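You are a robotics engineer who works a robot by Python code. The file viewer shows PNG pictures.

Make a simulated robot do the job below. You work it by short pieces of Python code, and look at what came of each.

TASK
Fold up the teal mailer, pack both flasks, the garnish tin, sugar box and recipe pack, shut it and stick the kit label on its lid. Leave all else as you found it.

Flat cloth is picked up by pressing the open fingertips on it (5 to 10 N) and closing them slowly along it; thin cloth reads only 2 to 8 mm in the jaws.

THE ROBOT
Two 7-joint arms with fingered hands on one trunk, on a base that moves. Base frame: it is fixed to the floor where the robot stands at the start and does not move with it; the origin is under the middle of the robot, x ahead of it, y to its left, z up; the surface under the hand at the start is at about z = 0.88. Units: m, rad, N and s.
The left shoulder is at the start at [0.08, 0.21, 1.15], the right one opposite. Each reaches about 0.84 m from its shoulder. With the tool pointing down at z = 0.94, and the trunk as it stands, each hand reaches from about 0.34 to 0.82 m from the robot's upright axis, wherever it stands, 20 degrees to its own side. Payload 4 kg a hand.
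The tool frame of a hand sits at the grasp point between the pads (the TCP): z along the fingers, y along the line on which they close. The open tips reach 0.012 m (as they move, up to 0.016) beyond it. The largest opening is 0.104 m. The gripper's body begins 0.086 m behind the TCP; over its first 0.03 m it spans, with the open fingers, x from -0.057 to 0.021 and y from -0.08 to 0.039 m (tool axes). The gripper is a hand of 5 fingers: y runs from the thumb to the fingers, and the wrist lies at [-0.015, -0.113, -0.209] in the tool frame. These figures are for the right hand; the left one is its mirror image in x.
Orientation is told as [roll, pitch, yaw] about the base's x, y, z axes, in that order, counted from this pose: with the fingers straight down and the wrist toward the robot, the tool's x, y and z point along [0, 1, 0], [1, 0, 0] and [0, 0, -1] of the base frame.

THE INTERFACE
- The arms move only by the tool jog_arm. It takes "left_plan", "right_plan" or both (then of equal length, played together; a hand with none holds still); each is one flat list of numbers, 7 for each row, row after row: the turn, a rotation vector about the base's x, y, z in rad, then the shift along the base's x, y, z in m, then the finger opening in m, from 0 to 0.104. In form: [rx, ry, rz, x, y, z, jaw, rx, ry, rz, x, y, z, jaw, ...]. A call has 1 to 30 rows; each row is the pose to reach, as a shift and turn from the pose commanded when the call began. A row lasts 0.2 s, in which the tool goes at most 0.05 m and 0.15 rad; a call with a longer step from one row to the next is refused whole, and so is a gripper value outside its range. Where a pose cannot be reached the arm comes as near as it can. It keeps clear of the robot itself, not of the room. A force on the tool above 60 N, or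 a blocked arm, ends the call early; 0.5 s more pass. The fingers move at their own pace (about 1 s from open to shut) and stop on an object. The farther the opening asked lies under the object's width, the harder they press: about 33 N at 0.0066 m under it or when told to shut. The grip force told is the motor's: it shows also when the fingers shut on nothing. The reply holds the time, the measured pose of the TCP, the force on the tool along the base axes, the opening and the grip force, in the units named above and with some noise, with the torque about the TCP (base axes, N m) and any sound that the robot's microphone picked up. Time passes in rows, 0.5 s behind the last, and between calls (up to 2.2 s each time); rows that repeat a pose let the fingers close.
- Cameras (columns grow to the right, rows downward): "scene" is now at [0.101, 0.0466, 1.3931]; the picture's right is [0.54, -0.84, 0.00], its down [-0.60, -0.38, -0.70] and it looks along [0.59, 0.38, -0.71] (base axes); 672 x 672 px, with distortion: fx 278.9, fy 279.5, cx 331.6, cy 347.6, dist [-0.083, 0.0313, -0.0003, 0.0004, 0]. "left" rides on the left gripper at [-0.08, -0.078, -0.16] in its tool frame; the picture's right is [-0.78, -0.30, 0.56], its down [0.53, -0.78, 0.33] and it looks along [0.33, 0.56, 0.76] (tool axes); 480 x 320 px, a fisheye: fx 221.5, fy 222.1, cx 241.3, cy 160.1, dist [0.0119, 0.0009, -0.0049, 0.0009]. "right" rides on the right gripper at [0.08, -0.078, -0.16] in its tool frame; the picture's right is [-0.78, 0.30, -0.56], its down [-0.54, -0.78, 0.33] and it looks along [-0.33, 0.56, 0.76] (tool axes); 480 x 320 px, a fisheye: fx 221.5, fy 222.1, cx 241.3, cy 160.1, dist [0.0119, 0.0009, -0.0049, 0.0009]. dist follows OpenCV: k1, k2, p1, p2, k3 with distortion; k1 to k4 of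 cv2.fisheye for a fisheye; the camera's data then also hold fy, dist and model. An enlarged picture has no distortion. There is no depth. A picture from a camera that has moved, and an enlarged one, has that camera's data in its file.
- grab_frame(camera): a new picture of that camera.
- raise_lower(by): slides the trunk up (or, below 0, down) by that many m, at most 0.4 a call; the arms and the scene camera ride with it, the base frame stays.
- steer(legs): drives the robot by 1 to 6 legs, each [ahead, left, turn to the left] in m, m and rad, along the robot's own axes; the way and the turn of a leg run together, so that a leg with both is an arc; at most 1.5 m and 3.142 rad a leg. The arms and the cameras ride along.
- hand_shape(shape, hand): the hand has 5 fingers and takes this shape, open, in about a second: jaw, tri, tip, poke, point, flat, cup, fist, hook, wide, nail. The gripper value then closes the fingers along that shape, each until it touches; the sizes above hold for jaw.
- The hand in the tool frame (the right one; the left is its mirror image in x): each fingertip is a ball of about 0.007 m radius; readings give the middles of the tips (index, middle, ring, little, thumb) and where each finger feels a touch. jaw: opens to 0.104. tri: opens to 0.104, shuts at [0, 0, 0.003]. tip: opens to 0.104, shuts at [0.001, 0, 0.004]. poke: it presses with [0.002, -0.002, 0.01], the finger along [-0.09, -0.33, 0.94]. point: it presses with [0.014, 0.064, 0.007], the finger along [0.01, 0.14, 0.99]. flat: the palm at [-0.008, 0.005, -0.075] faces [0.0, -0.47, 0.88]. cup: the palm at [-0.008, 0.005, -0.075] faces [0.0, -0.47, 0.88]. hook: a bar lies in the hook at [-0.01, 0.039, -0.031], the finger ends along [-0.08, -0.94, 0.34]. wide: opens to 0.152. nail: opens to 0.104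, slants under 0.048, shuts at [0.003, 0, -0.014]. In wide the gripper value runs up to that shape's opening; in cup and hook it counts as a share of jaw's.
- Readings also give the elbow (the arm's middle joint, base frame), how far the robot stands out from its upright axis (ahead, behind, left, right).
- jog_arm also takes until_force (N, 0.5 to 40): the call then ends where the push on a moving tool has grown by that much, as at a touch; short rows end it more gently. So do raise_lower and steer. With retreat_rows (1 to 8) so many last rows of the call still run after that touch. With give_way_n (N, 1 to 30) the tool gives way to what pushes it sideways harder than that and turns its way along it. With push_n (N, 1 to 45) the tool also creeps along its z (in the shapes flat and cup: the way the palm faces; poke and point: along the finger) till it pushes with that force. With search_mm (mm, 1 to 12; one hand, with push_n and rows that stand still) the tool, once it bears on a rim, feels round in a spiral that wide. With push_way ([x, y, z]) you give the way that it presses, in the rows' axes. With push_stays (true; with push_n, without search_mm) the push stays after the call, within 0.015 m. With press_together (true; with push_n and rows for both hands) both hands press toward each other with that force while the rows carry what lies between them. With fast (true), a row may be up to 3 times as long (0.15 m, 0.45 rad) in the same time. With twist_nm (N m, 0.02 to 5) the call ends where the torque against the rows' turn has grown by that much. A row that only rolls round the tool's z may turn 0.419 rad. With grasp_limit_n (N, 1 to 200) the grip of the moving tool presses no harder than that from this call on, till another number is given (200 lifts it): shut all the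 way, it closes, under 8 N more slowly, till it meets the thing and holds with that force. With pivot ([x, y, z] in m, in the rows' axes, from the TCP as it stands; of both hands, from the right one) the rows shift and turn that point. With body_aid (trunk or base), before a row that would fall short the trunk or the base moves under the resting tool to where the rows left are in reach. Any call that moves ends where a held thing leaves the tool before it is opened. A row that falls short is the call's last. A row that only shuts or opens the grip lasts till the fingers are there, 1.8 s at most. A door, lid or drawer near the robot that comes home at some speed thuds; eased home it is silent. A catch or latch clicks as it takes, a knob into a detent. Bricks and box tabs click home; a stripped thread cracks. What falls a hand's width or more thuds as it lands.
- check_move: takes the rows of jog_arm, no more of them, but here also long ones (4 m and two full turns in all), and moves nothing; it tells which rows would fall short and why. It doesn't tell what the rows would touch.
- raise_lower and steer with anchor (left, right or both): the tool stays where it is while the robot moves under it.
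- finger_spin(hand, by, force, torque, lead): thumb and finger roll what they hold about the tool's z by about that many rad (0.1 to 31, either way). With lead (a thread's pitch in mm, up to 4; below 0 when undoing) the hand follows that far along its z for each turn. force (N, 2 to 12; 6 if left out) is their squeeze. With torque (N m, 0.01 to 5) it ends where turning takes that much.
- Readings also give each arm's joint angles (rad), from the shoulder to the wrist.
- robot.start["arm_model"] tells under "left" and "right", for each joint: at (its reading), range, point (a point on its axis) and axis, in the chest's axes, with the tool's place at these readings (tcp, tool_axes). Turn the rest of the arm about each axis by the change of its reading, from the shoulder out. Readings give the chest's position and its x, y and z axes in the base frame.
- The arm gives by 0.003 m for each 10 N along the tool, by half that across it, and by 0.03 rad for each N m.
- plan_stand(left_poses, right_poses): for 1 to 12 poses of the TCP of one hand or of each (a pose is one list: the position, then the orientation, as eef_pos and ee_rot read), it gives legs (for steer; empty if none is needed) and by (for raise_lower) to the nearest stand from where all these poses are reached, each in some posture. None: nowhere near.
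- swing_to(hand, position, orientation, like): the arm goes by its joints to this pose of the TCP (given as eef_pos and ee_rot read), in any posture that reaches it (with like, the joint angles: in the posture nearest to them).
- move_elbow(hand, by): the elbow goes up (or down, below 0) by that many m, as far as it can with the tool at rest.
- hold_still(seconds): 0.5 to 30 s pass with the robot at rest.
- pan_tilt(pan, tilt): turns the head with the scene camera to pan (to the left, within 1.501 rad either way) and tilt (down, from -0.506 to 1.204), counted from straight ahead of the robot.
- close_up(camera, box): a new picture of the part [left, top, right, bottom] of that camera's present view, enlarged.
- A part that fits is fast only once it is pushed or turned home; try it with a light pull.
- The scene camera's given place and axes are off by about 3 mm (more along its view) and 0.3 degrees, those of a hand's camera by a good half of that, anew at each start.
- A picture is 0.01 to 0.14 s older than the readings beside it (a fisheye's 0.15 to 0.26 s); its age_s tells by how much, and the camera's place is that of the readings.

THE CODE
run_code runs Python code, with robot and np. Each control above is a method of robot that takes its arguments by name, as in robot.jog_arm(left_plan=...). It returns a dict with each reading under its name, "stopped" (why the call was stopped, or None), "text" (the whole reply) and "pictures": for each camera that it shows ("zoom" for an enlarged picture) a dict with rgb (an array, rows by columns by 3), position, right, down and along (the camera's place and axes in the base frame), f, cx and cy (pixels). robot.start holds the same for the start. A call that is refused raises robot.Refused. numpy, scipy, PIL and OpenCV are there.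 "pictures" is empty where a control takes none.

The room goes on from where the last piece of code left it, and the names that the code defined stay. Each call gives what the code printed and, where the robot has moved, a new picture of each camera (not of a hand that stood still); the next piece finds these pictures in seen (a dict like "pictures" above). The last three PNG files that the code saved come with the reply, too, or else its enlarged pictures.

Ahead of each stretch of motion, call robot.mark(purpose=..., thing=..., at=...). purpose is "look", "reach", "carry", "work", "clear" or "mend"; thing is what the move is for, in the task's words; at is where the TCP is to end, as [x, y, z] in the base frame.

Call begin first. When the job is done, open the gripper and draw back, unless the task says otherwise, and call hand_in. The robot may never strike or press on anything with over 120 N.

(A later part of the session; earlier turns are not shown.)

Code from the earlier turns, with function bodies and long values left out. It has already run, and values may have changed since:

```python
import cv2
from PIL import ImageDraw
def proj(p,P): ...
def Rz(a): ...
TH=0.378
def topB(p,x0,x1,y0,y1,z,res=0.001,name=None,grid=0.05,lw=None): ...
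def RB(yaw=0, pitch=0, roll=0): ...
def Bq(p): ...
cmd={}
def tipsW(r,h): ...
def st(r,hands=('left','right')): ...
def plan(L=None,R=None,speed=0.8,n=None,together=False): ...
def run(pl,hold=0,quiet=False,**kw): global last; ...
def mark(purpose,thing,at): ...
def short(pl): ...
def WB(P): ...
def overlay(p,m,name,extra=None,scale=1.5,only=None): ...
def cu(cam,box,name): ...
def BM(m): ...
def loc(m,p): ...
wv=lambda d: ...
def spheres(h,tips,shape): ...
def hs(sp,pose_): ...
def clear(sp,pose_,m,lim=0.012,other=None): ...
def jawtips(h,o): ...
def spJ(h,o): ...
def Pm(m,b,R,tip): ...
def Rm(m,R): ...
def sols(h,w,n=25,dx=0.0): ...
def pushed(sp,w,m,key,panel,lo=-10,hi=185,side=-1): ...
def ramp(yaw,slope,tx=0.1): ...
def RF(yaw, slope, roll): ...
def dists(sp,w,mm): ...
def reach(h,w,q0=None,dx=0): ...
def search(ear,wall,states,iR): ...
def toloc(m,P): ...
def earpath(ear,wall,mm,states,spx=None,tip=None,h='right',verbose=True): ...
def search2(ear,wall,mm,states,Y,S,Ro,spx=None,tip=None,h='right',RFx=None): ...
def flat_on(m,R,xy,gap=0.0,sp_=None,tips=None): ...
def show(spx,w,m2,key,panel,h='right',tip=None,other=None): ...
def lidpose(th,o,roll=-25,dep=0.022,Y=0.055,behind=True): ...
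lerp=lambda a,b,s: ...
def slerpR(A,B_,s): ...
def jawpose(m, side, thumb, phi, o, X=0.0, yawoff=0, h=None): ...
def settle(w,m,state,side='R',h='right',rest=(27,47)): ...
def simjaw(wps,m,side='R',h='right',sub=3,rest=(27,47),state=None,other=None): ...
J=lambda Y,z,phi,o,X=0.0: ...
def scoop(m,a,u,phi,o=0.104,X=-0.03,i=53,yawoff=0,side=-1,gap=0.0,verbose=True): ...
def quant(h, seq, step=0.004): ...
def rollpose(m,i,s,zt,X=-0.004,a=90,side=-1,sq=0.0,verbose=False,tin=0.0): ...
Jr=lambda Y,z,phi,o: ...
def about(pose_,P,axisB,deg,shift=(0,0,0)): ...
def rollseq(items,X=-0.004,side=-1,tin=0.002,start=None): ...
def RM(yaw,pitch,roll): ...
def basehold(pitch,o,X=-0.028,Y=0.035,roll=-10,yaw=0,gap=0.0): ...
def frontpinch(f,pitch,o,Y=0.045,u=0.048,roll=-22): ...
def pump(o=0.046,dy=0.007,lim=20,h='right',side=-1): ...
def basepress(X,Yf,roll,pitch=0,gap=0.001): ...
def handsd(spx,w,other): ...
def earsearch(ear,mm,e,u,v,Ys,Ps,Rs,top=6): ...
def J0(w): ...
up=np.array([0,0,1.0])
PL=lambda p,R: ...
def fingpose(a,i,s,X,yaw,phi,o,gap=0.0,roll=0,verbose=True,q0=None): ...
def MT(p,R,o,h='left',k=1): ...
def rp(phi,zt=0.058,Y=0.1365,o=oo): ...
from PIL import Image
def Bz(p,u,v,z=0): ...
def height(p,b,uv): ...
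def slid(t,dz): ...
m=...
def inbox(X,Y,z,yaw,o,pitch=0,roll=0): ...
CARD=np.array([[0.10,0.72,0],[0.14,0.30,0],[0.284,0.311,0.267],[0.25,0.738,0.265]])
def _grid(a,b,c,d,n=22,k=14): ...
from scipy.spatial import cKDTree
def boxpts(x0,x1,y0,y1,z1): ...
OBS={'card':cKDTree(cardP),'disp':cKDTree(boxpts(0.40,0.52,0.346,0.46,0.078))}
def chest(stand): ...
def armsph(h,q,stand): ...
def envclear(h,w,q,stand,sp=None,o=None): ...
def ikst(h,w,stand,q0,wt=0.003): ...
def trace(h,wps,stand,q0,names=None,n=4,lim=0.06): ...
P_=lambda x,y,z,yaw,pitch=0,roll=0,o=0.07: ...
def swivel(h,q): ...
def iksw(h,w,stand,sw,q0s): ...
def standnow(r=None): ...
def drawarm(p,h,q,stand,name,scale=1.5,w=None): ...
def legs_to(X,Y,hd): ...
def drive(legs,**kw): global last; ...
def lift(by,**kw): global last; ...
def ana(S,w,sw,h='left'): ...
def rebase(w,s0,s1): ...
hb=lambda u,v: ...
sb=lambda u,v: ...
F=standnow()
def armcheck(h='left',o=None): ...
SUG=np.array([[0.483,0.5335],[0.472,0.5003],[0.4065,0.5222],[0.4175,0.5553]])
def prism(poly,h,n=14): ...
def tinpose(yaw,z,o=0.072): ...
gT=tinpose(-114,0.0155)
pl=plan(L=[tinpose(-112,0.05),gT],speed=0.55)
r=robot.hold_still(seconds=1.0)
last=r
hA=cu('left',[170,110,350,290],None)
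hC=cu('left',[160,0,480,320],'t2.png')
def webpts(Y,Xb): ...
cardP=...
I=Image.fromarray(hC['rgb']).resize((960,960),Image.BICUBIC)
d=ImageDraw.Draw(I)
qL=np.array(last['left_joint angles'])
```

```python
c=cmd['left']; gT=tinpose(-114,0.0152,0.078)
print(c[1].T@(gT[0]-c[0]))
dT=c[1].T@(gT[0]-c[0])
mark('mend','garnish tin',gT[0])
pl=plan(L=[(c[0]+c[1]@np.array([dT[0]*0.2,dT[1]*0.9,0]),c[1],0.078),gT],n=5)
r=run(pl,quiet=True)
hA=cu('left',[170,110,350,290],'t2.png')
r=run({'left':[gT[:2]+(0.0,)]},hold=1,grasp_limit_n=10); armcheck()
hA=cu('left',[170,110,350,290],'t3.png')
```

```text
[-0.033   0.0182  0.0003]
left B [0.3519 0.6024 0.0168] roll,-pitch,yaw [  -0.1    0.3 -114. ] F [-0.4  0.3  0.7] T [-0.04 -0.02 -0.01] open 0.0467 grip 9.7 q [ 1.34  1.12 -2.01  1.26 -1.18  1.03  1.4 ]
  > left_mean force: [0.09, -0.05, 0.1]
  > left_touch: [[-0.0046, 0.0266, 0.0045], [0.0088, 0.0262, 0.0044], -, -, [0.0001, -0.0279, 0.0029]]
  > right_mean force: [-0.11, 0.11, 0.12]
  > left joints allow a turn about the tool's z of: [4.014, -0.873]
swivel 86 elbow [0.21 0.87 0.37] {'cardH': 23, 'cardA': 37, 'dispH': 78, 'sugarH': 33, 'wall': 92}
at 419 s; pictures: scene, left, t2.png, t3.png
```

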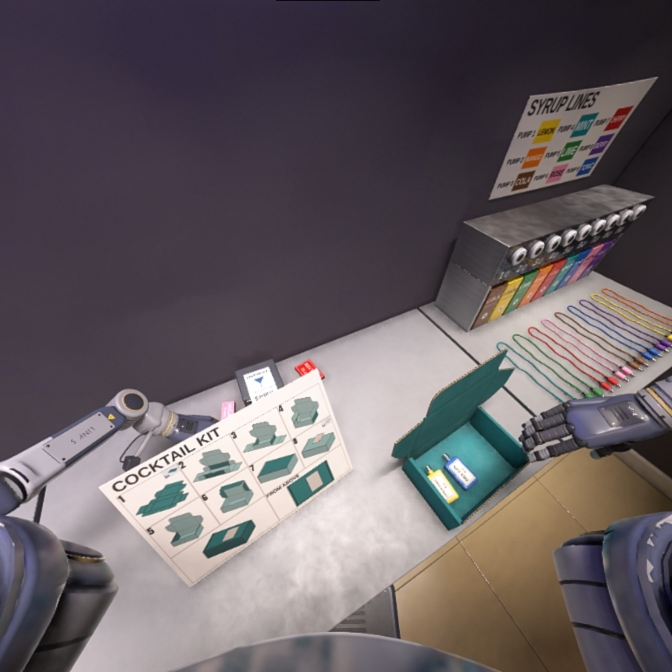

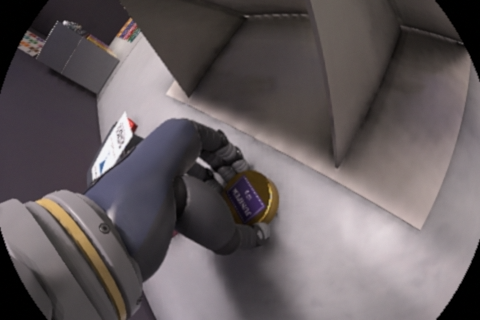

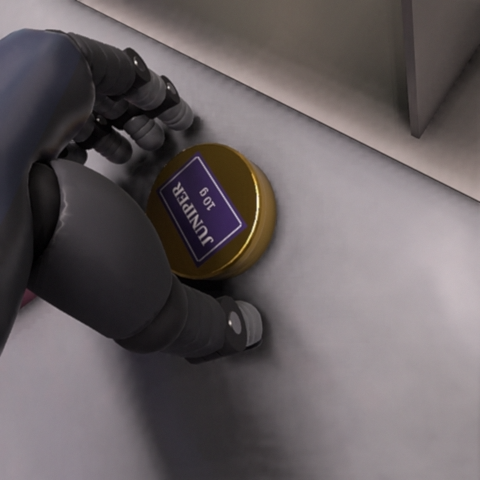

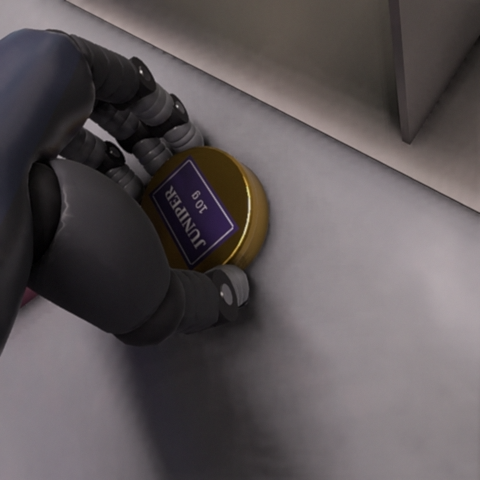

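```python
zr=cu('right',[150,120,310,290],None); sA=cu('scene',[390,380,550,540],None)
def topL(p,z,name=None,res=0.0004):
    xs=np.arange(0.10,-0.10,-res); ys=np.arange(0.14,-0.14,-res); X,Y=np.meshgrid(xs,ys,indexing='ij')
    Pl=np.c_[X.ravel(),Y.ravel(),np.full(X.size,z),np.ones(X.size)]@BM(m).T
    Pw=Pl[:,:3]@Rz(TH).T+WB([0,0,0]); uv=proj(p,Pw).astype(np.float32)
    I=Image.fromarray(cv2.remap(p['rgb'],uv[:,0].reshape(X.shape),uv[:,1].reshape(X.shape),cv2.INTER_LINEAR)); d=ImageDraw.Draw(I)
    for x in np.arange(-0.08,0.081,0.02):
        for y in np.arange(-0.12,0.121,0.02):
            c_,r_=(0.14-y)/res,(0.10-x)/res; d.ellipse([c_-1,r_-1,c_+1,r_+1],fill='yellow' if abs(x)<1e-6 or abs(y)<1e-6 else 'red')
    if name: I.save(name)
    return I
a=topL(zr,0.021); b=topL(sA,0.021); im=Image.new('RGB',(a.width,a.height*2)); im.paste(a,(0,0)); im.paste(b,(0,a.height)); im.save('t1.png')
def locprism(x0,x1,y0,y1,h):
    return np.array([loc(m,p) for p in prism(np.array([[x0,y0],[x1,y0],[x1,y1],[x0,y1]]),h,24)])
ginT=cKDTree(locprism(-0.05,0.024,-0.012,0.036,0.021))
spT=spheres('left',np.array(last['left_fingertips']),'jaw'); spO=spJ('left',0.062)
best=[]
for yaw in (-50,-60,-70,-80,-90):
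  for X in (0.01,0.02,0.03,0.04):
    for Y in (-0.05,-0.055,-0.06,-0.065,-0.07):
        w=inbox(X,Y,0.02,yaw,0.062); dd=dists(spO,w[:2],m); cw=min(v[0] for k,v in dd.items() if k!='base'); cg=(ginT.query(hs(spO,w[:2]))[0]-spO[1]).min()
        best.append((min(cw,cg+0.002),yaw,X,Y,round(cw,4),round(cg,4)))
best.sort(reverse=True)
for b_ in best[:12]: print(b_[1:])
```

```text
(-50, 0.01, -0.06, np.float64(0.0098), np.float64(0.0109))
(-50, 0.01, -0.055, np.float64(0.0098), np.float64(0.006))
(-60, 0.01, -0.06, np.float64(0.0078), np.float64(0.0072))
(-50, 0.01, -0.065, np.float64(0.0063), np.float64(0.0159))
(-70, 0.01, -0.06, np.float64(0.0042), np.float64(0.0044))
(-60, 0.01, -0.055, np.float64(0.0108), np.float64(0.0022))
(-70, 0.02, -0.06, np.float64(0.0035), np.float64(0.0044))
(-50, 0.01, -0.05, np.float64(0.0098), np.float64(0.001))
(-60, 0.01, -0.065, np.float64(0.0028), np.float64(0.0121))
(-70, 0.01, -0.055, np.float64(0.0092), np.float64(-0.0005))
(-70, 0.02, -0.055, np.float64(0.0035), np.float64(-0.0006))
(-50, 0.01, -0.07, np.float64(0.0013), np.float64(0.0209))
at 419 s; pictures: t1.png
```

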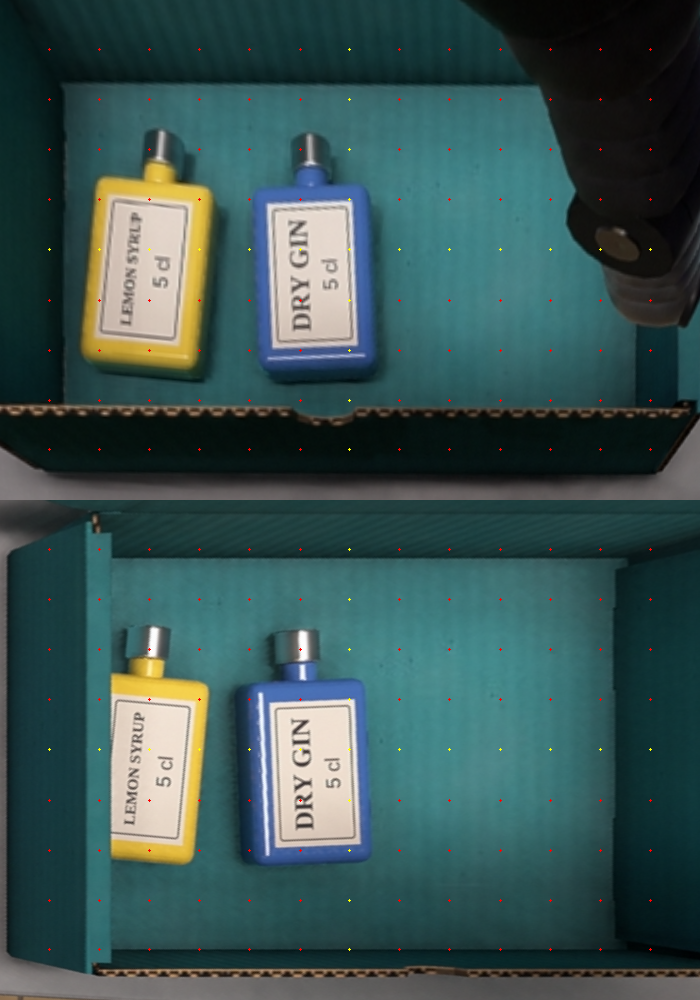

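```python
plc=inbox(-0.041,-0.054,0.019,-90,0.06); plcH=inbox(-0.041,-0.054,0.12,-90,0.06)
print(clear(spJ('left',0.06),plc[:2],m,0.02))
q0=[0.27,1.58,-2.18,1.53,-1.06,0.38,2.46]
for stand in [(-0.43,0.10,0,0.494),(-0.45,0.05,0,0.494),(-0.48,0.1,-5,0.494),(-0.5,0.15,-10,0.494),(-0.45,0.0,0,0.494),(-0.3,0.3,-20,0.494),(-0.25,0.33,-30,0.494)]:
    print(stand)
    for k,w in dict(H=plcH,L=plc).items():
        out=[]
        for sw in (70,85):
            ok,q2=iksw('left',w,stand,sw,[q0,[0,1.2,-2.2,1.5,0.4,-0.5,1.3]])
            if ok: c_,pts=envclear('left',w,q2,stand); out.append('%d:%d %s'%(sw,1000*min(c_['cardA'],c_['boxA']),np.round(q2,1).tolist()))
            else: out.append('%d:x'%sw)
        print('  ',k,' | '.join(out))
```

```text
base:midT 5 eFR:mid 10 sR:mid 12 iR:mid 4 TABLE:midT 8
(-0.43, 0.1, 0, 0.494)
   H 70:78 [0.2, 1.5, -2.1, 1.5, -1.4, 0.4, 2.8] | 85:78 [0.2, 1.3, -1.9, 1.5, -1.6, 0.6, 2.8]
   L 70:71 [0.1, 1.3, -2.2, 1.3, -1.3, 0.3, 2.6] | 85:71 [0.2, 1.1, -2.0, 1.3, -1.6, 0.4, 2.6]
(-0.45, 0.05, 0, 0.494)
   H 70:78 [0.3, 1.5, -2.1, 1.5, -1.2, 0.4, 2.5] | 85:78 [0.4, 1.3, -1.9, 1.5, -1.5, 0.6, 2.6]
   L 70:71 [0.2, 1.3, -2.2, 1.3, -1.1, 0.3, 2.3] | 85:71 [0.3, 1.1, -2.0, 1.3, -1.4, 0.5, 2.4]
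(-0.48, 0.1, -5, 0.494)
   H 70:78 [0.3, 1.5, -2.1, 1.4, -1.2, 0.5, 2.6] | 85:78 [0.3, 1.3, -1.9, 1.4, -1.5, 0.6, 2.6]
   L 70:71 [0.2, 1.3, -2.2, 1.2, -1.0, 0.3, 2.3] | 85:71 [0.3, 1.1, -2.0, 1.2, -1.4, 0.5, 2.4]
(-0.5, 0.15, -10, 0.494)
   H 70:78 [0.2, 1.5, -2.1, 1.3, -1.2, 0.5, 2.6] | 85:78 [0.3, 1.3, -1.9, 1.3, -1.4, 0.6, 2.7]
   L 70:71 [0.1, 1.2, -2.1, 1.0, -1.0, 0.4, 2.3] | 85:71 [0.2, 1.1, -1.9, 1.0, -1.3, 0.5, 2.4]
(-0.45, 0.0, 0, 0.494)
   H 70:78 [0.5, 1.5, -2.1, 1.6, -1.2, 0.5, 2.4] | 85:78 [0.6, 1.3, -1.9, 1.6, -1.4, 0.6, 2.5]
   L 70:71 [0.4, 1.3, -2.2, 1.4, -1.0, 0.4, 2.1] | 85:71 [0.5, 1.1, -2.1, 1.4, -1.4, 0.5, 2.2]
(-0.3, 0.3, -20, 0.494)
   H 70:62 [-0.2, 1.5, -2.1, 1.5, 0.9, -0.6, 1.0] | 85:55 [-0.1, 1.3, -1.9, 1.5, 0.9, -0.7, 0.8]
   L 70:33 [-0.3, 1.3, -2.2, 1.3, 0.6, -0.4, 1.1] | 85:37 [-0.2, 1.1, -2.0, 1.3, 0.7, -0.5, 0.9]
(-0.25, 0.33, -30, 0.494)
   H 70:50 [-0.2, 1.5, -2.1, 1.6, 0.7, -0.7, 1.3] | 85:37 [-0.1, 1.3, -1.9, 1.6, 0.7, -0.8, 1.1]
   L 70:9 [-0.3, 1.3, -2.2, 1.3, 0.5, -0.6, 1.4] | 85:9 [-0.2, 1.1, -2.1, 1.3, 0.5, -0.6, 1.2]
at 419 s; pictures: none, as the robot has not moved
```

```python
G2=(-0.48,0.11,-6,0.494); F=standnow(); c=cmd['left']; qL=np.array(last['left_joint angles']); qR=np.array(last['right_joint angles'])
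trav=P_(0.40,0.56,0.322,-106,o=0.0)
wl=[(c[0]+wv([0.006,0.002,0.04]),c[1],0.0),P_(0.395,0.60,0.17,-112,o=0.0),trav]
pl=plan(L=wl,speed=0.75); print(short(pl))
q=qL
for w in pl['left']:
    ok,q=ikst('left',w,F,q); cc,pts=envclear('left',w,q,F,o=0.05); print(Bq(w[0]).round(3),ok,{k:int(v*1000) for k,v in cc.items() if v<0.05})
def sweep(s0,s1,wL,qL_,wR,qR_,oL=0.05,n=8):
    for t in np.linspace(0,1,n):
        s=tuple(np.array(s0)+(np.array(s1)-np.array(s0))*t)
        a=envclear('left',rebase(wL,s0,s),qL_,s,o=oL)[0]; b=envclear('right',rebase(wR,s0,s),qR_,s,o=0.1)[0]
        print('%.2f'%t,int(1000*min(a.values())),min(a,key=a.get),int(1000*min(b.values())),min(b,key=b.get),end=' | ')
    print(); print('arrives',Bq(rebase(wL,s0,s1)[0]))
sweep(F,G2,trav,q,cmd['right']+(0.1,),qR); print(legs_to(*G2[:3]))
```

```text
11 rows: every row is in reach
[0.354 0.605 0.03 ] True {'cardH': 31, 'cardA': 43, 'sugarH': 39}
[0.359 0.606 0.056] True {'cardH': 49}
[0.368 0.605 0.089] True {'cardH': 46}
[0.38  0.604 0.121] True {}
[0.391 0.601 0.152] True {}
[0.397 0.599 0.185] True {}
[0.401 0.593 0.217] True {'wall': 49}
[0.403 0.585 0.25 ] True {}
[0.403 0.575 0.282] True {}
[0.402 0.565 0.308] True {}
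[0.4   0.56  0.322] True {}
0.00 58 wall 117 boxH | 0.14 76 cardH 141 boxH | 0.29 46 cardH 166 boxH | 0.43 50 cardH 172 boxH | 0.57 84 cardH 187 boxH | 0.71 130 cardH 212 boxH | 0.86 155 boxH 246 boxH | 1.00 152 boxH 284 boxH | 
arrives [-0.0081  0.3643  0.3227]
[-0.2074929601901273, -0.49443118853584195, 0.40990235583479206]
at 419 s; pictures: scene
```

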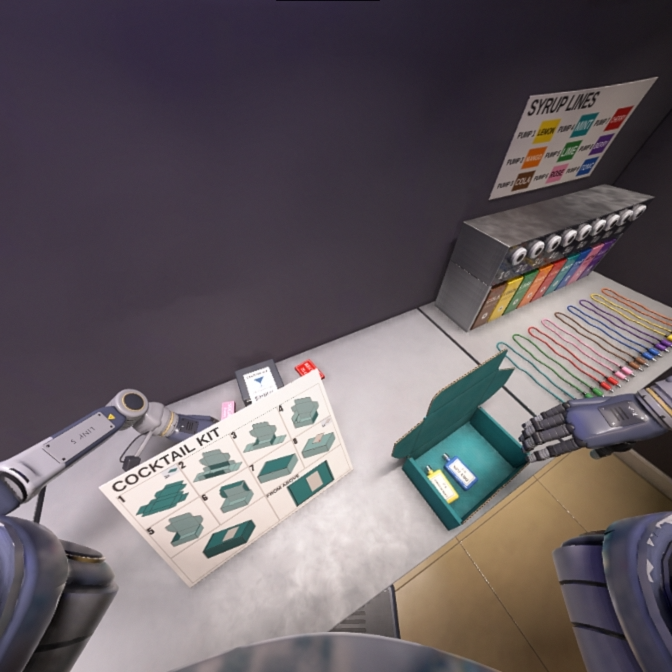

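```python
mark('carry','garnish tin',plc[0])
r=run(pl); armcheck()
if not r['stopped'] and r['left_opening']>0.035:
    r=drive([legs_to(*G2[:3])]); st(r,('left',))
z1=cu('scene',[200,280,460,540],'z1.png'); overlay(z1,m,'o1.png')
```

```text
left B [0.3982 0.5583 0.3225] roll,-pitch,yaw [   0.     0.2 -106. ] F [0.1 0.1 0.1] T [0. 0. 0.] open 0.0465 grip 10.0 q [ 1.29  1.71 -1.57  1.52 -0.84  1.3   1.95]
  > left_touch: [[-0.0041, 0.0265, 0.0037], [0.0105, 0.025, 0.004], -, -, [-0.0005, -0.0275, 0.0026]]
  > left joints allow a turn about the tool's z of: [1.396, -0.349]
swivel 84 elbow [0.24 0.88 0.54] {'wall': 60}
stand [-0.48   0.112 -6.355  0.495] None []
left B [-0.0069  0.3638  0.3228] roll,-pitch,yaw [  0.    0.3 -82.9] F [-0.3  0.1 -0.4] T [-0.01 -0.04 -0.03] open 0.0465 grip 9.9 q [ 1.29  1.71 -1.57  1.52 -0.84  1.3   1.95]
  > left_touch: [[-0.0053, 0.0259, 0.0037], [0.009, 0.0261, 0.0041], -, -, [-0.0002, -0.0276, 0.0031]]
at 426 s; pictures: scene, right, left, z1.png, o1.png
```

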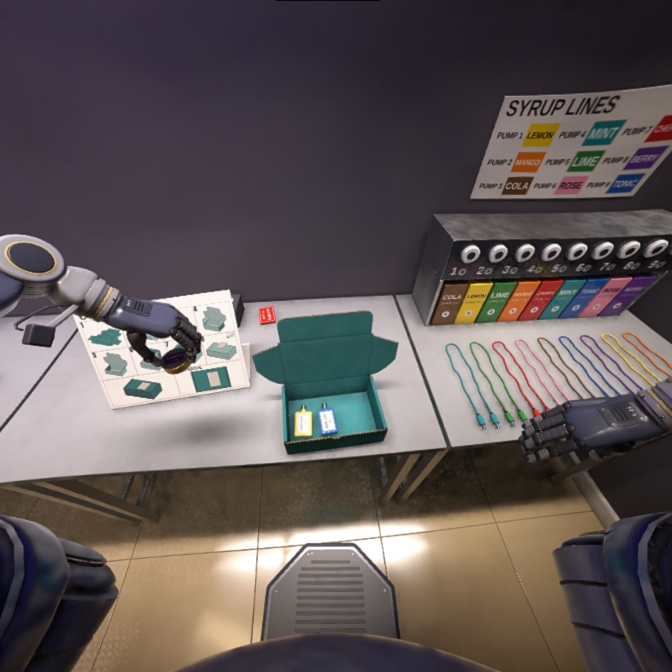

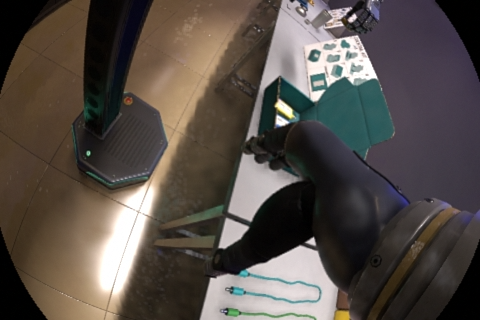

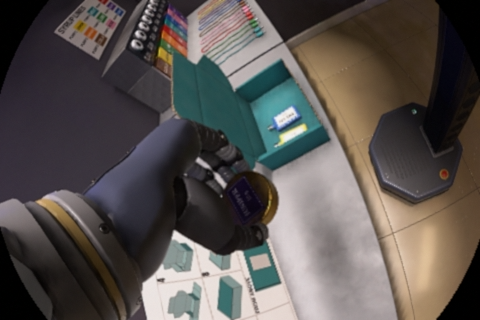

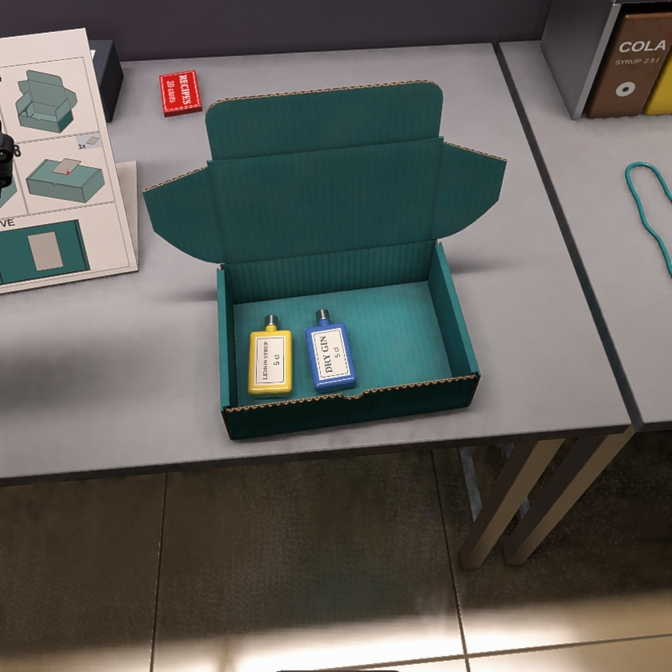

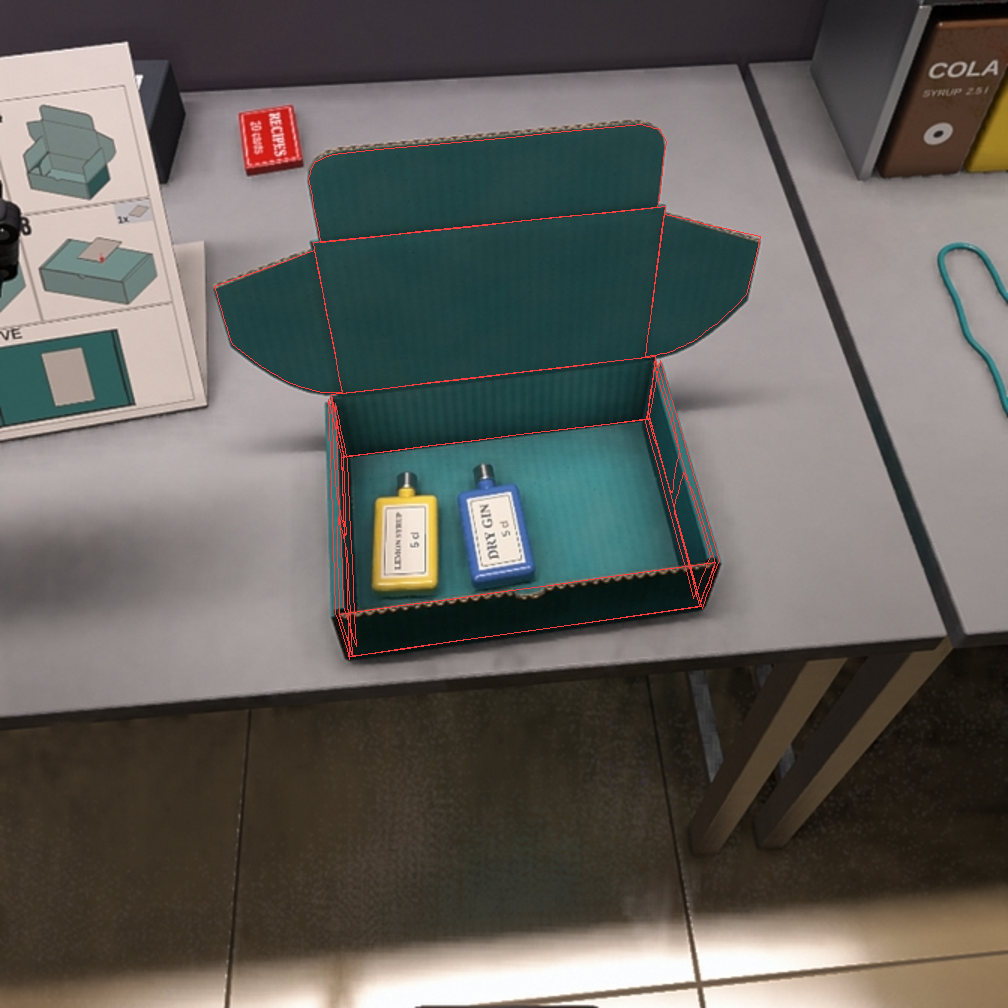

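```python
wl=[inbox(-0.035,0.12,0.21,-87,0.0),inbox(-0.04,-0.035,0.125,-90,0.0),inbox(-0.04,-0.053,0.075,-90,0.0),inbox(-0.04,-0.054,0.0255,-90,0.0)]
pl=plan(L=wl,speed=0.8); print(short(pl))
for w in pl['left']: print(toloc(m,w[0])[0].round(3),clear(spJ('left',0.055),w[:2],m,0.02))
r=run(pl)
c=cmd['left']
r=run({'left':[(c[0]-up*d,c[1],0.0) for d in (0.003,0.005,0.0065,0.008)]},until_force=2.0)
z1=cu('scene',[260,330,410,480],'z1.png')
```

```text
16 rows: every row is in reach
[0.002 0.296 0.313] 
[-0.003  0.277  0.301] 
[-0.01   0.25   0.284] 
[-0.018  0.22   0.266] 
[-0.024  0.189  0.247] 
[-0.029  0.158  0.229] 
[-0.034  0.127  0.211] 
[-0.038  0.094  0.194] 
[-0.04   0.057  0.178] 
[-0.04   0.021  0.163] 
[-0.04  -0.011  0.145] 
[-0.04  -0.034  0.123] 
[-0.04  -0.05   0.091] 
[-0.04  -0.053  0.059] eFR:mid 19 sR:mid 19 iR:mid 12
[-0.04  -0.054  0.036] eFR:mid 11 sR:mid 13 iR:mid 5
[-0.04  -0.054  0.022] base:midT 11 eFR:mid 11 sR:mid 13 iR:mid 5 TABLE:midT 14
left B [-0.0404  0.0005  0.0253] roll,-pitch,yaw [ -0.2   0.1 -87.9] F [-0.2  0.3 -0.8] T [-0.03  0.    0.01] open 0.0465 grip 10.3 q [ 0.22  1.17 -2.02  1.16 -1.34  0.44  2.45]
  > left_touch: [[-0.0045, 0.0259, 0.004], [0.0084, 0.0255, 0.0043], -, -, [-0.0007, -0.0279, 0.0027]]
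  > left joints allow a turn about the tool's z of: [1.222, 0.0]
left B [-0.0412  0.0007  0.019 ] roll,-pitch,yaw [ -0.1   0.1 -87.9] F [0. 0. 1.] T [ 0.05 -0.03  0.01] open 0.0468 grip 9.4 q [ 0.22  1.15 -2.02  1.14 -1.33  0.44  2.43]
  > left_touch: [[-0.0041, 0.0259, 0.0032], [0.009, 0.0259, 0.0041], -, -, [0.0002, -0.0279, 0.003]]
  > left joints allow a turn about the tool's z of: [1.222, 0.0]
  > stopped in row 4 (left hand): the force on the tool changed by as much as was asked; the commanded pose now lies on the row's line, as far along as the tool got
STOPPED stopped in row 4 (left hand): the force on the tool changed by as much as was asked; the commanded pose now lies on the row's line, as far along as the tool got
at 431 s; pictures: scene, left, z1.png
```

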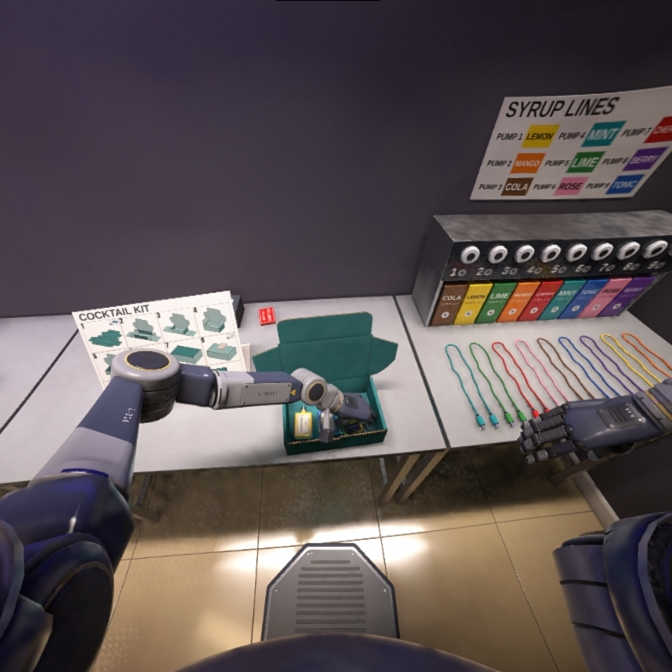

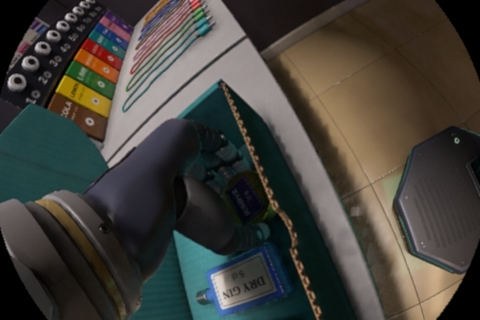

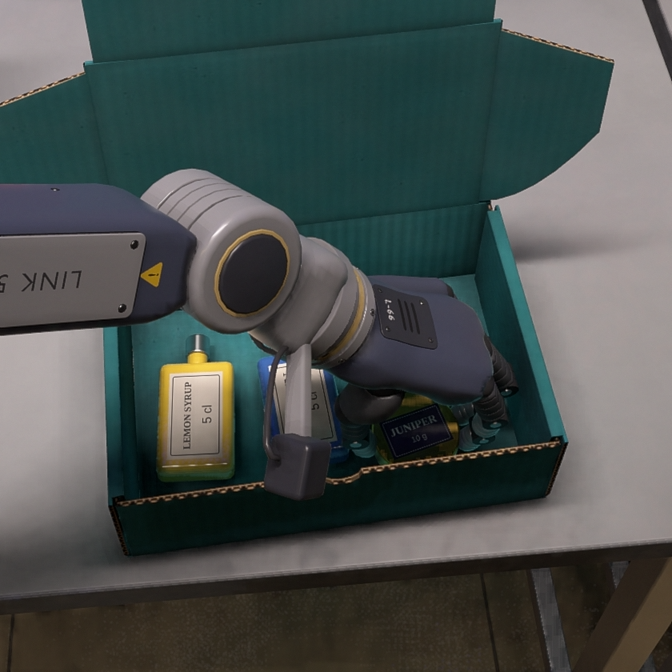

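```python
c=cmd['left']; G2=standnow(); F=(-0.138,0.515,-30,G2[3])
SC=SUG.mean(0); 
def sugpose(z,o=0.056,off=-0.006):
    R=RB(-108.4,0,0); return (WB([*SC,z])+R@np.array([off,0,0]),R,o)
hov=sugpose(0.322); hov=(hov[0]+wv([-0.02,0.02,0]),hov[1],0.056)
trav=rebase(hov,F,G2); print(Bq(trav[0]))
mark('clear','garnish tin',c[0]+up*0.11)
r=run({'left':[(c[0],c[1],0.060)]},quiet=True)
mark('reach','sugar box',sugpose(0.015)[0])
wl=[(c[0]+up*0.05,c[1],0.06),(c[0]+wv([0.0,0.02,0.11]),c[1],0.06),inbox(-0.03,0.13,0.215,-87,0.056),trav]
pl=plan(L=wl,speed=0.85); print(short(pl))
r=run(pl); armcheck()
qL=np.array(last['left_joint angles']); qR=np.array(last['right_joint angles'])
sweep(standnow(),F,cmd['left']+(0.056,),qL,cmd['right']+(0.1,),qR)
q=trace('left',[hov,sugpose(0.15),sugpose(0.07),sugpose(0.015)],F,qL,lim=0.07)
z1=cu('scene',[260,330,410,480],'z1.png')
```

```text
[0.0165 0.3671 0.322 ]
15 rows: every row is in reach
left B [0.0155 0.3672 0.3223] roll,-pitch,yaw [ -0.2  -0.2 -85.1] F [ 0.4 -0.4  0.8] T [-0.02 -0.    0.  ] open 0.0569 grip 0.1 q [ 1.21  1.7  -1.61  1.39 -0.82  1.33  1.87]
  > left joints allow a turn about the tool's z of: [1.396, -0.524]
swivel 84 elbow [-0.26  0.59  0.54] {}
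0.00 144 boxH 284 boxH | 0.14 154 boxH 247 boxH | 0.29 111 cardH 214 boxH | 0.43 68 cardH 188 boxH | 0.57 45 cardH 173 boxH | 0.71 53 cardH 170 boxH | 0.86 91 cardH 149 boxH | 1.00 35 wall 125 boxH | 
arrives [0.4188 0.5472 0.3222]
0 True [ 1.21  1.7  -1.61  1.38 -0.82  1.34  1.86] elb [0.25 0.86 0.54] d 0.44 {'wall': 35}
1 True [ 1.07  1.37 -1.81  1.17 -0.99  1.13  1.66] elb [0.28 0.83 0.44] d 0.48 {'dispH': 65, 'wall': 15}
2 True [ 1.01  1.21 -1.86  1.01 -1.02  1.07  1.52] elb [0.27 0.81 0.4 ] d 0.51 {'dispH': 4, 'sugarH': 45, 'wall': 15}
3 True [ 0.94  1.1  -1.85  0.83 -1.02  1.05  1.4 ] elb [0.27 0.78 0.37] d 0.53 {'cardA': 48, 'dispH': -4, 'sugarH': 10, 'wall': 15}
at 437 s; pictures: scene, left, z1.png
```

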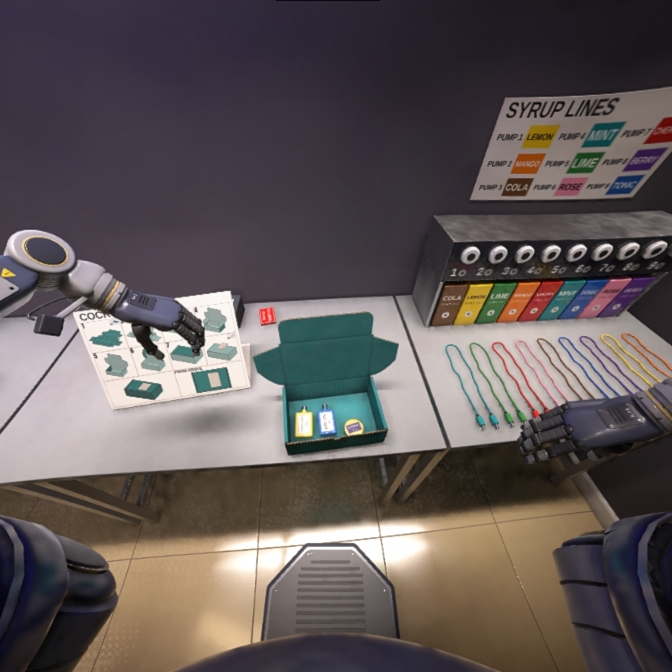

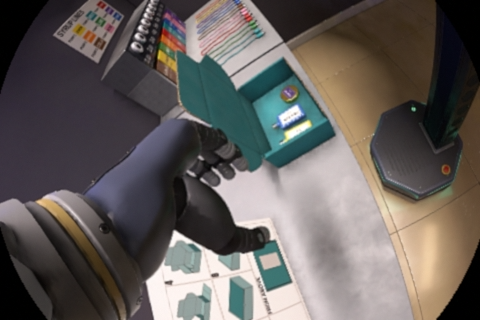

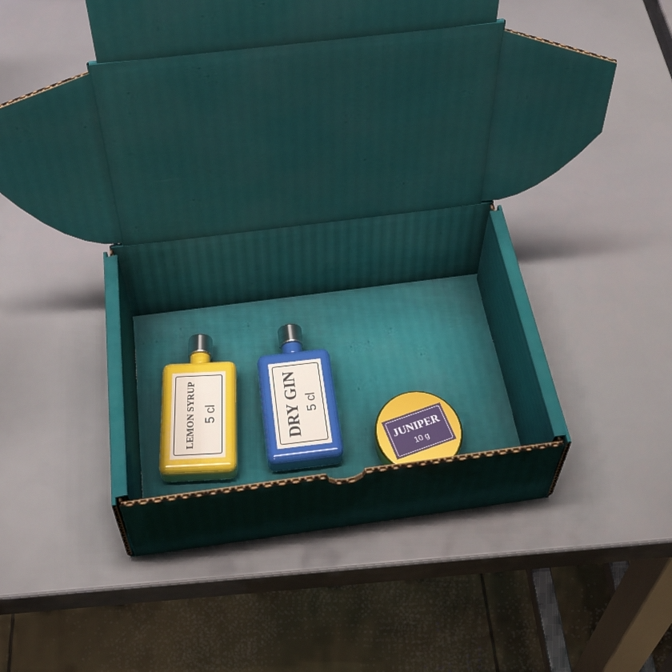

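```python
def sugpose(z,o=0.052,off=-0.008,yaw=-102,pitch=7,dy=0.0,roll=0):
    R=RB(yaw,pitch,roll); Ry_=RB(-108.4,0,0)
    return (WB([*SC,z])+Ry_@np.array([off,dy,0]),R,o)
for yaw in (-108,-102,-97):
  for pitch in (0,5,8):
    for o,dy in ((0.048,0),(0.052,-0.002)):
        w=sugpose(0.0150,o,-0.008,yaw,pitch,dy); sp=spJ('left',o); Ph=hs(sp,w[:2]); d1=OBS['disp'].query(Ph)[0]-sp[1]
        tz=[Bq(w[0]+w[1]@t) for t in jawtips('left',o)]
        gaps=[(np.array(t[:2])-SC)@np.array([-0.316,-0.949]) for t in tz]
        print(yaw,pitch,o,dy,'disp %.0f %s'%(d1.min()*1000,sp[2][d1.argmin()]),'wall %.0f'%(1000*(0.566-Ph[:,0]-sp[1]).min()),'tip z',np.round([t[2] for t in tz],3),'gaps',np.round((np.abs(gaps)-0.0245)*1000))
```

```text
-108 0 0.048 0 disp -4 mid wall 28 tip z [0.011 0.011 0.015 0.03  0.012] gaps [7. 6. 7. 7. 8.]
-108 0 0.052 -0.002 disp -2 mid wall 27 tip z [0.012 0.011 0.015 0.03  0.013] gaps [ 7.  6.  7.  7. 12.]
-108 5 0.048 0 disp 1 ring wall 22 tip z [0.014 0.014 0.018 0.033 0.01 ] gaps [7. 7. 7. 5. 7.]
-108 5 0.052 -0.002 disp 2 ring wall 22 tip z [0.014 0.014 0.018 0.033 0.01 ] gaps [ 7.  7.  7.  5. 11.]
-108 8 0.048 0 disp 4 ring wall 19 tip z [0.016 0.015 0.019 0.034 0.008] gaps [7. 7. 7. 4. 7.]
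-108 8 0.052 -0.002 disp 5 mid wall 18 tip z [0.016 0.016 0.02  0.035 0.008] gaps [ 7.  7.  7.  4. 11.]
-102 0 0.048 0 disp -3 mid wall 39 tip z [0.011 0.011 0.015 0.03  0.012] gaps [7. 5. 4. 2. 7.]
-102 0 0.052 -0.002 disp -2 mid wall 38 tip z [0.012 0.011 0.015 0.03  0.013] gaps [ 7.  5.  4.  2. 11.]
-102 5 0.048 0 disp 2 mid wall 35 tip z [0.014 0.014 0.018 0.033 0.01 ] gaps [7. 5. 4. 1. 7.]
-102 5 0.052 -0.002 disp 3 mid wall 34 tip z [0.014 0.014 0.018 0.033 0.01 ] gaps [ 7.  5.  4.  1. 11.]
-102 8 0.048 0 disp 4 mid wall 33 tip z [0.016 0.015 0.019 0.034 0.008] gaps [ 7.  5.  4. -0.  7.]
-102 8 0.052 -0.002 disp 5 mid wall 32 tip z [0.016 0.016 0.02  0.035 0.008] gaps [ 7.  5.  4. -0. 11.]
-97 0 0.048 0 disp -3 mid wall 48 tip z [0.011 0.011 0.015 0.03  0.012] gaps [ 7.  4.  1. -2.  7.]
-97 0 0.052 -0.002 disp -2 mid wall 48 tip z [0.012 0.011 0.015 0.03  0.013] gaps [ 7.  4.  1. -2. 11.]
-97 5 0.048 0 disp 2 mid wall 46 tip z [0.014 0.014 0.018 0.033 0.01 ] gaps [ 7.  4.  1. -3.  7.]
-97 5 0.052 -0.002 disp 3 mid wall 45 tip z [0.014 0.014 0.018 0.033 0.01 ] gaps [ 7.  4.  1. -4. 10.]
-97 8 0.048 0 disp 5 mid wall 45 tip z [0.016 0.015 0.019 0.034 0.008] gaps [ 7.  4.  1. -4.  6.]
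-97 8 0.052 -0.002 disp 6 mid wall 44 tip z [0.016 0.016 0.02  0.035 0.008] gaps [ 7.  4.  1. -5. 10.]
at 437 s; pictures: none, as the robot has not moved
```

```python
r=drive([legs_to(*F[:3])]); armcheck()
F=standnow()
hA=cu('left',[250,140,370,260],None); topB(hA,0.36,0.52,0.44,0.62,0.8965,res=0.00025,name='t1.png')
SG=lambda z,dy=-0.004:sugpose(z,0.05,-0.008,-105,6,dy)
qL=np.array(last['left_joint angles'])
q=trace('left',[SG(0.2,-0.015),SG(0.1,-0.012),SG(0.06,-0.007),SG(0.014)],F,qL,lim=0.07)
```

```text
stand [ -0.13    0.52  -29.972   0.497] None []
swivel 84 elbow [0.26 0.86 0.54] {'wall': 26}
0 True [ 1.18  1.41 -1.74  1.26 -0.9   1.18  1.7 ] elb [0.26 0.86 0.46] d 0.46 {'wall': 12}
1 True [ 1.12  1.22 -1.82  1.09 -0.97  1.09  1.53] elb [0.26 0.84 0.4 ] d 0.49 {'dispH': 33, 'wall': 13}
2 True [ 1.08  1.14 -1.83  0.99 -0.98  1.07  1.46] elb [0.26 0.82 0.38] d 0.51 {'cardA': 66, 'dispH': 14, 'sugarH': 36, 'wall': 15}
3 True [ 1.01  1.05 -1.82  0.84 -0.97  1.06  1.35] elb [0.26 0.8  0.35] d 0.53 {'cardA': 40, 'dispH': 5, 'sugarH': 2, 'wall': 16}
at 440 s; pictures: scene, right, left, t1.png
```

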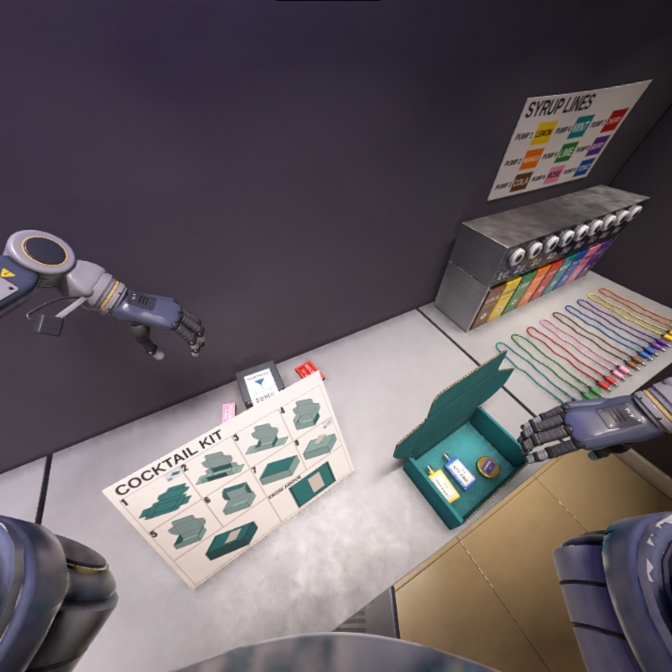

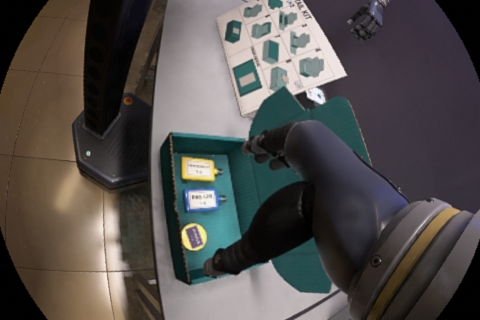

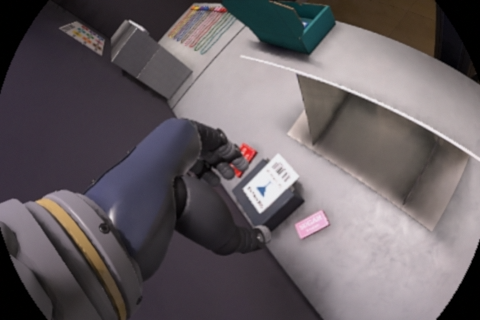

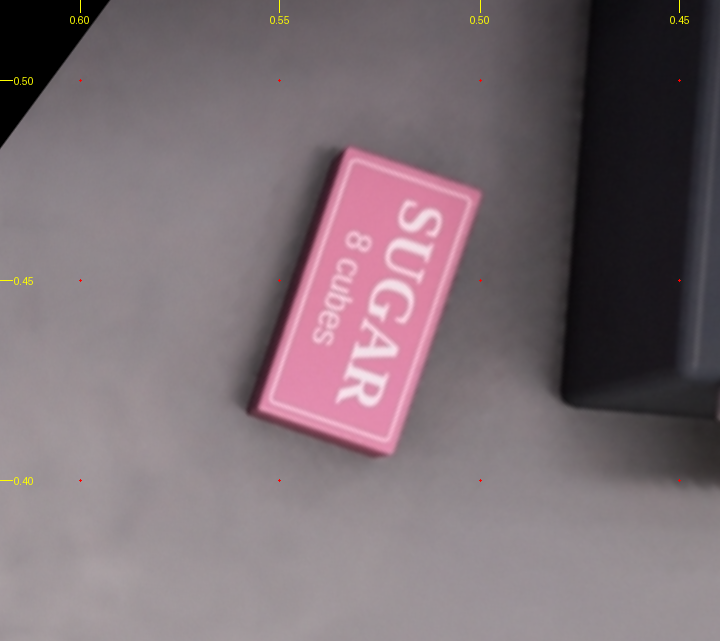

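```python
a=SG(0.2,-0.012); a=(a[0]+wv([-0.008,0,0]),a[1],a[2])
pl=plan(L=[a,SG(0.1,-0.010),SG(0.05,-0.006)],speed=0.7); print(short(pl))
r=run(pl); armcheck()
hA=cu('left',[190,110,350,270],'t2.png'); topB(hA,0.36,0.52,0.44,0.62,0.8965,res=0.00025,name='t1.png')
print([Bq(t).round(4) for t in tipsW(r,'left')])
```

```text
10 rows: every row is in reach
left B [0.4391 0.5358 0.0499] roll,-pitch,yaw [   0.2   -5.8 -105.1] F [-0.7  0.1  0.1] T [ 0.    0.   -0.01] open 0.0511 grip 0.0 q [ 1.07  1.13 -1.84  0.99 -0.97  1.04  1.44]
  > left joints allow a turn about the tool's z of: [4.538, -0.873]
swivel 89 elbow [0.26 0.82 0.38] {'cardH': 112, 'cardA': 63, 'dispH': 9, 'sugarH': 26, 'wall': 16}
[array([0.4252, 0.5062, 0.0489]), array([0.4409, 0.5006, 0.0493]), array([0.4577, 0.4969, 0.0542]), array([0.4705, 0.4925, 0.0663]), array([0.4482, 0.5681, 0.0433])]
at 443 s; pictures: scene, left, t2.png, t1.png
```

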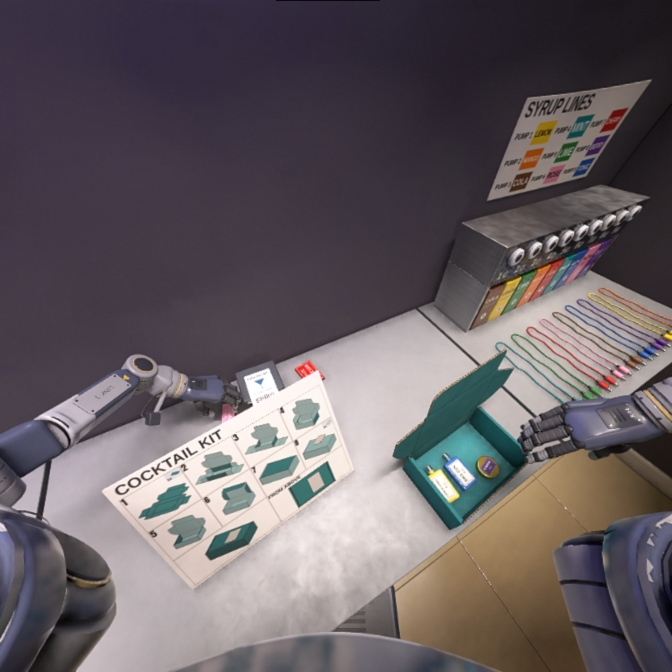

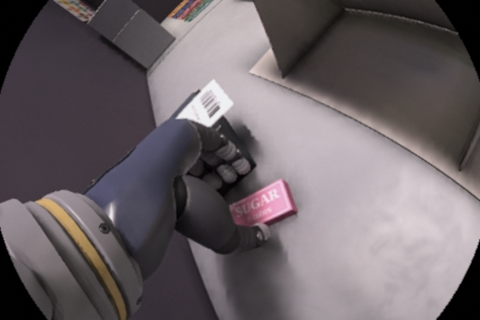

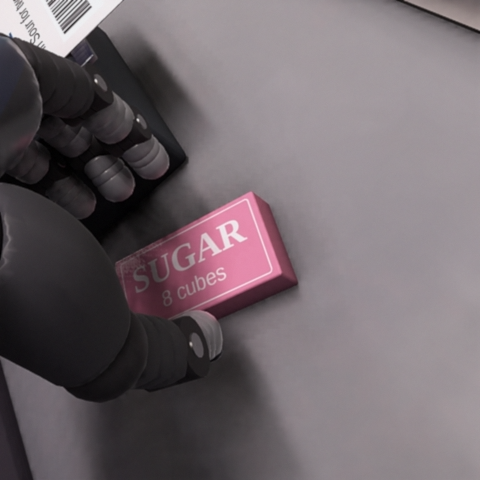

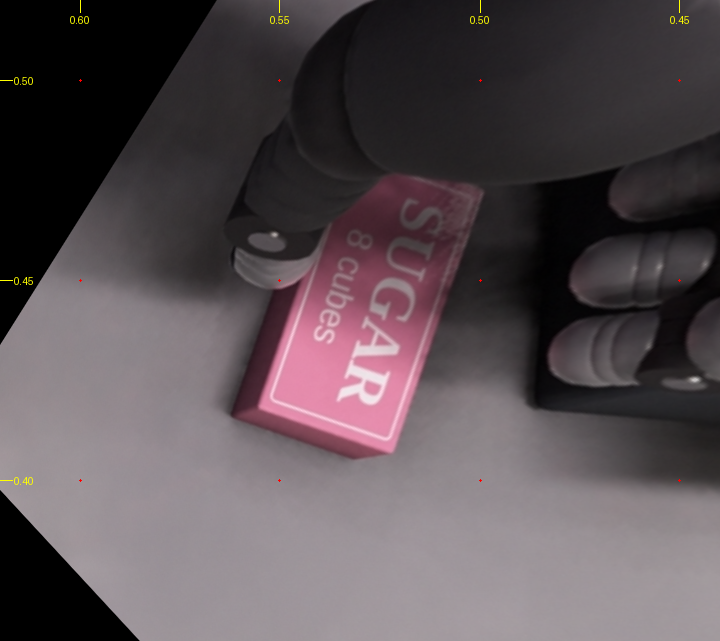

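```python
g=SG(0.0143,-0.003)
pl=plan(L=[SG(0.035,-0.003),g],n=5)
r=run(pl,quiet=True); print(r['left_contact_force'],r.get('left_touch'))
r=run({'left':[g[:2]+(0.0,)]},hold=1,grasp_limit_n=10); armcheck()
hA=cu('left',[170,110,350,290],'t2.png'); topB(hA,0.36,0.52,0.44,0.62,0.8965,res=0.00025,name='t1.png')
print([Bq(t).round(4) for t in tipsW(r,'left')])
```

```text
[-1.3, 5.4, 3.9] [None, [0.0124, 0.0624, -0.0345], None, None, None]
left B [0.4367 0.5318 0.0154] roll,-pitch,yaw [   0.1   -5.8 -105.1] F [ 0.4  0.1 -0.5] T [ 0.01 -0.03  0.  ] open 0.029 grip 10.2 q [ 1.02  1.06 -1.84  0.87 -0.96  1.04  1.36]
  > left_mean force: [-0.35, 0.8, 0.87]
  > left_touch: [[-0.0057, 0.0167, 0.004], [0.0112, 0.0161, 0.0044], [0.0281, 0.0155, 0.0011], -, [-0.0014, -0.0196, 0.0041]]
  > right_mean force: [-0.1, -0.19, -0.09]
  > left joints allow a turn about the tool's z of: [4.538, -1.047]
swivel 90 elbow [0.26 0.8  0.36] {'cardH': 107, 'cardA': 43, 'dispH': 6, 'sugarH': -4, 'wall': 18}
[array([0.4268, 0.5126, 0.0132]), array([0.4436, 0.5078, 0.014 ]), array([0.4583, 0.5035, 0.0171]), array([0.474 , 0.5055, 0.0294]), array([0.4426, 0.556 , 0.0102])]
at 447 s; pictures: scene, left, t2.png, t1.png
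```

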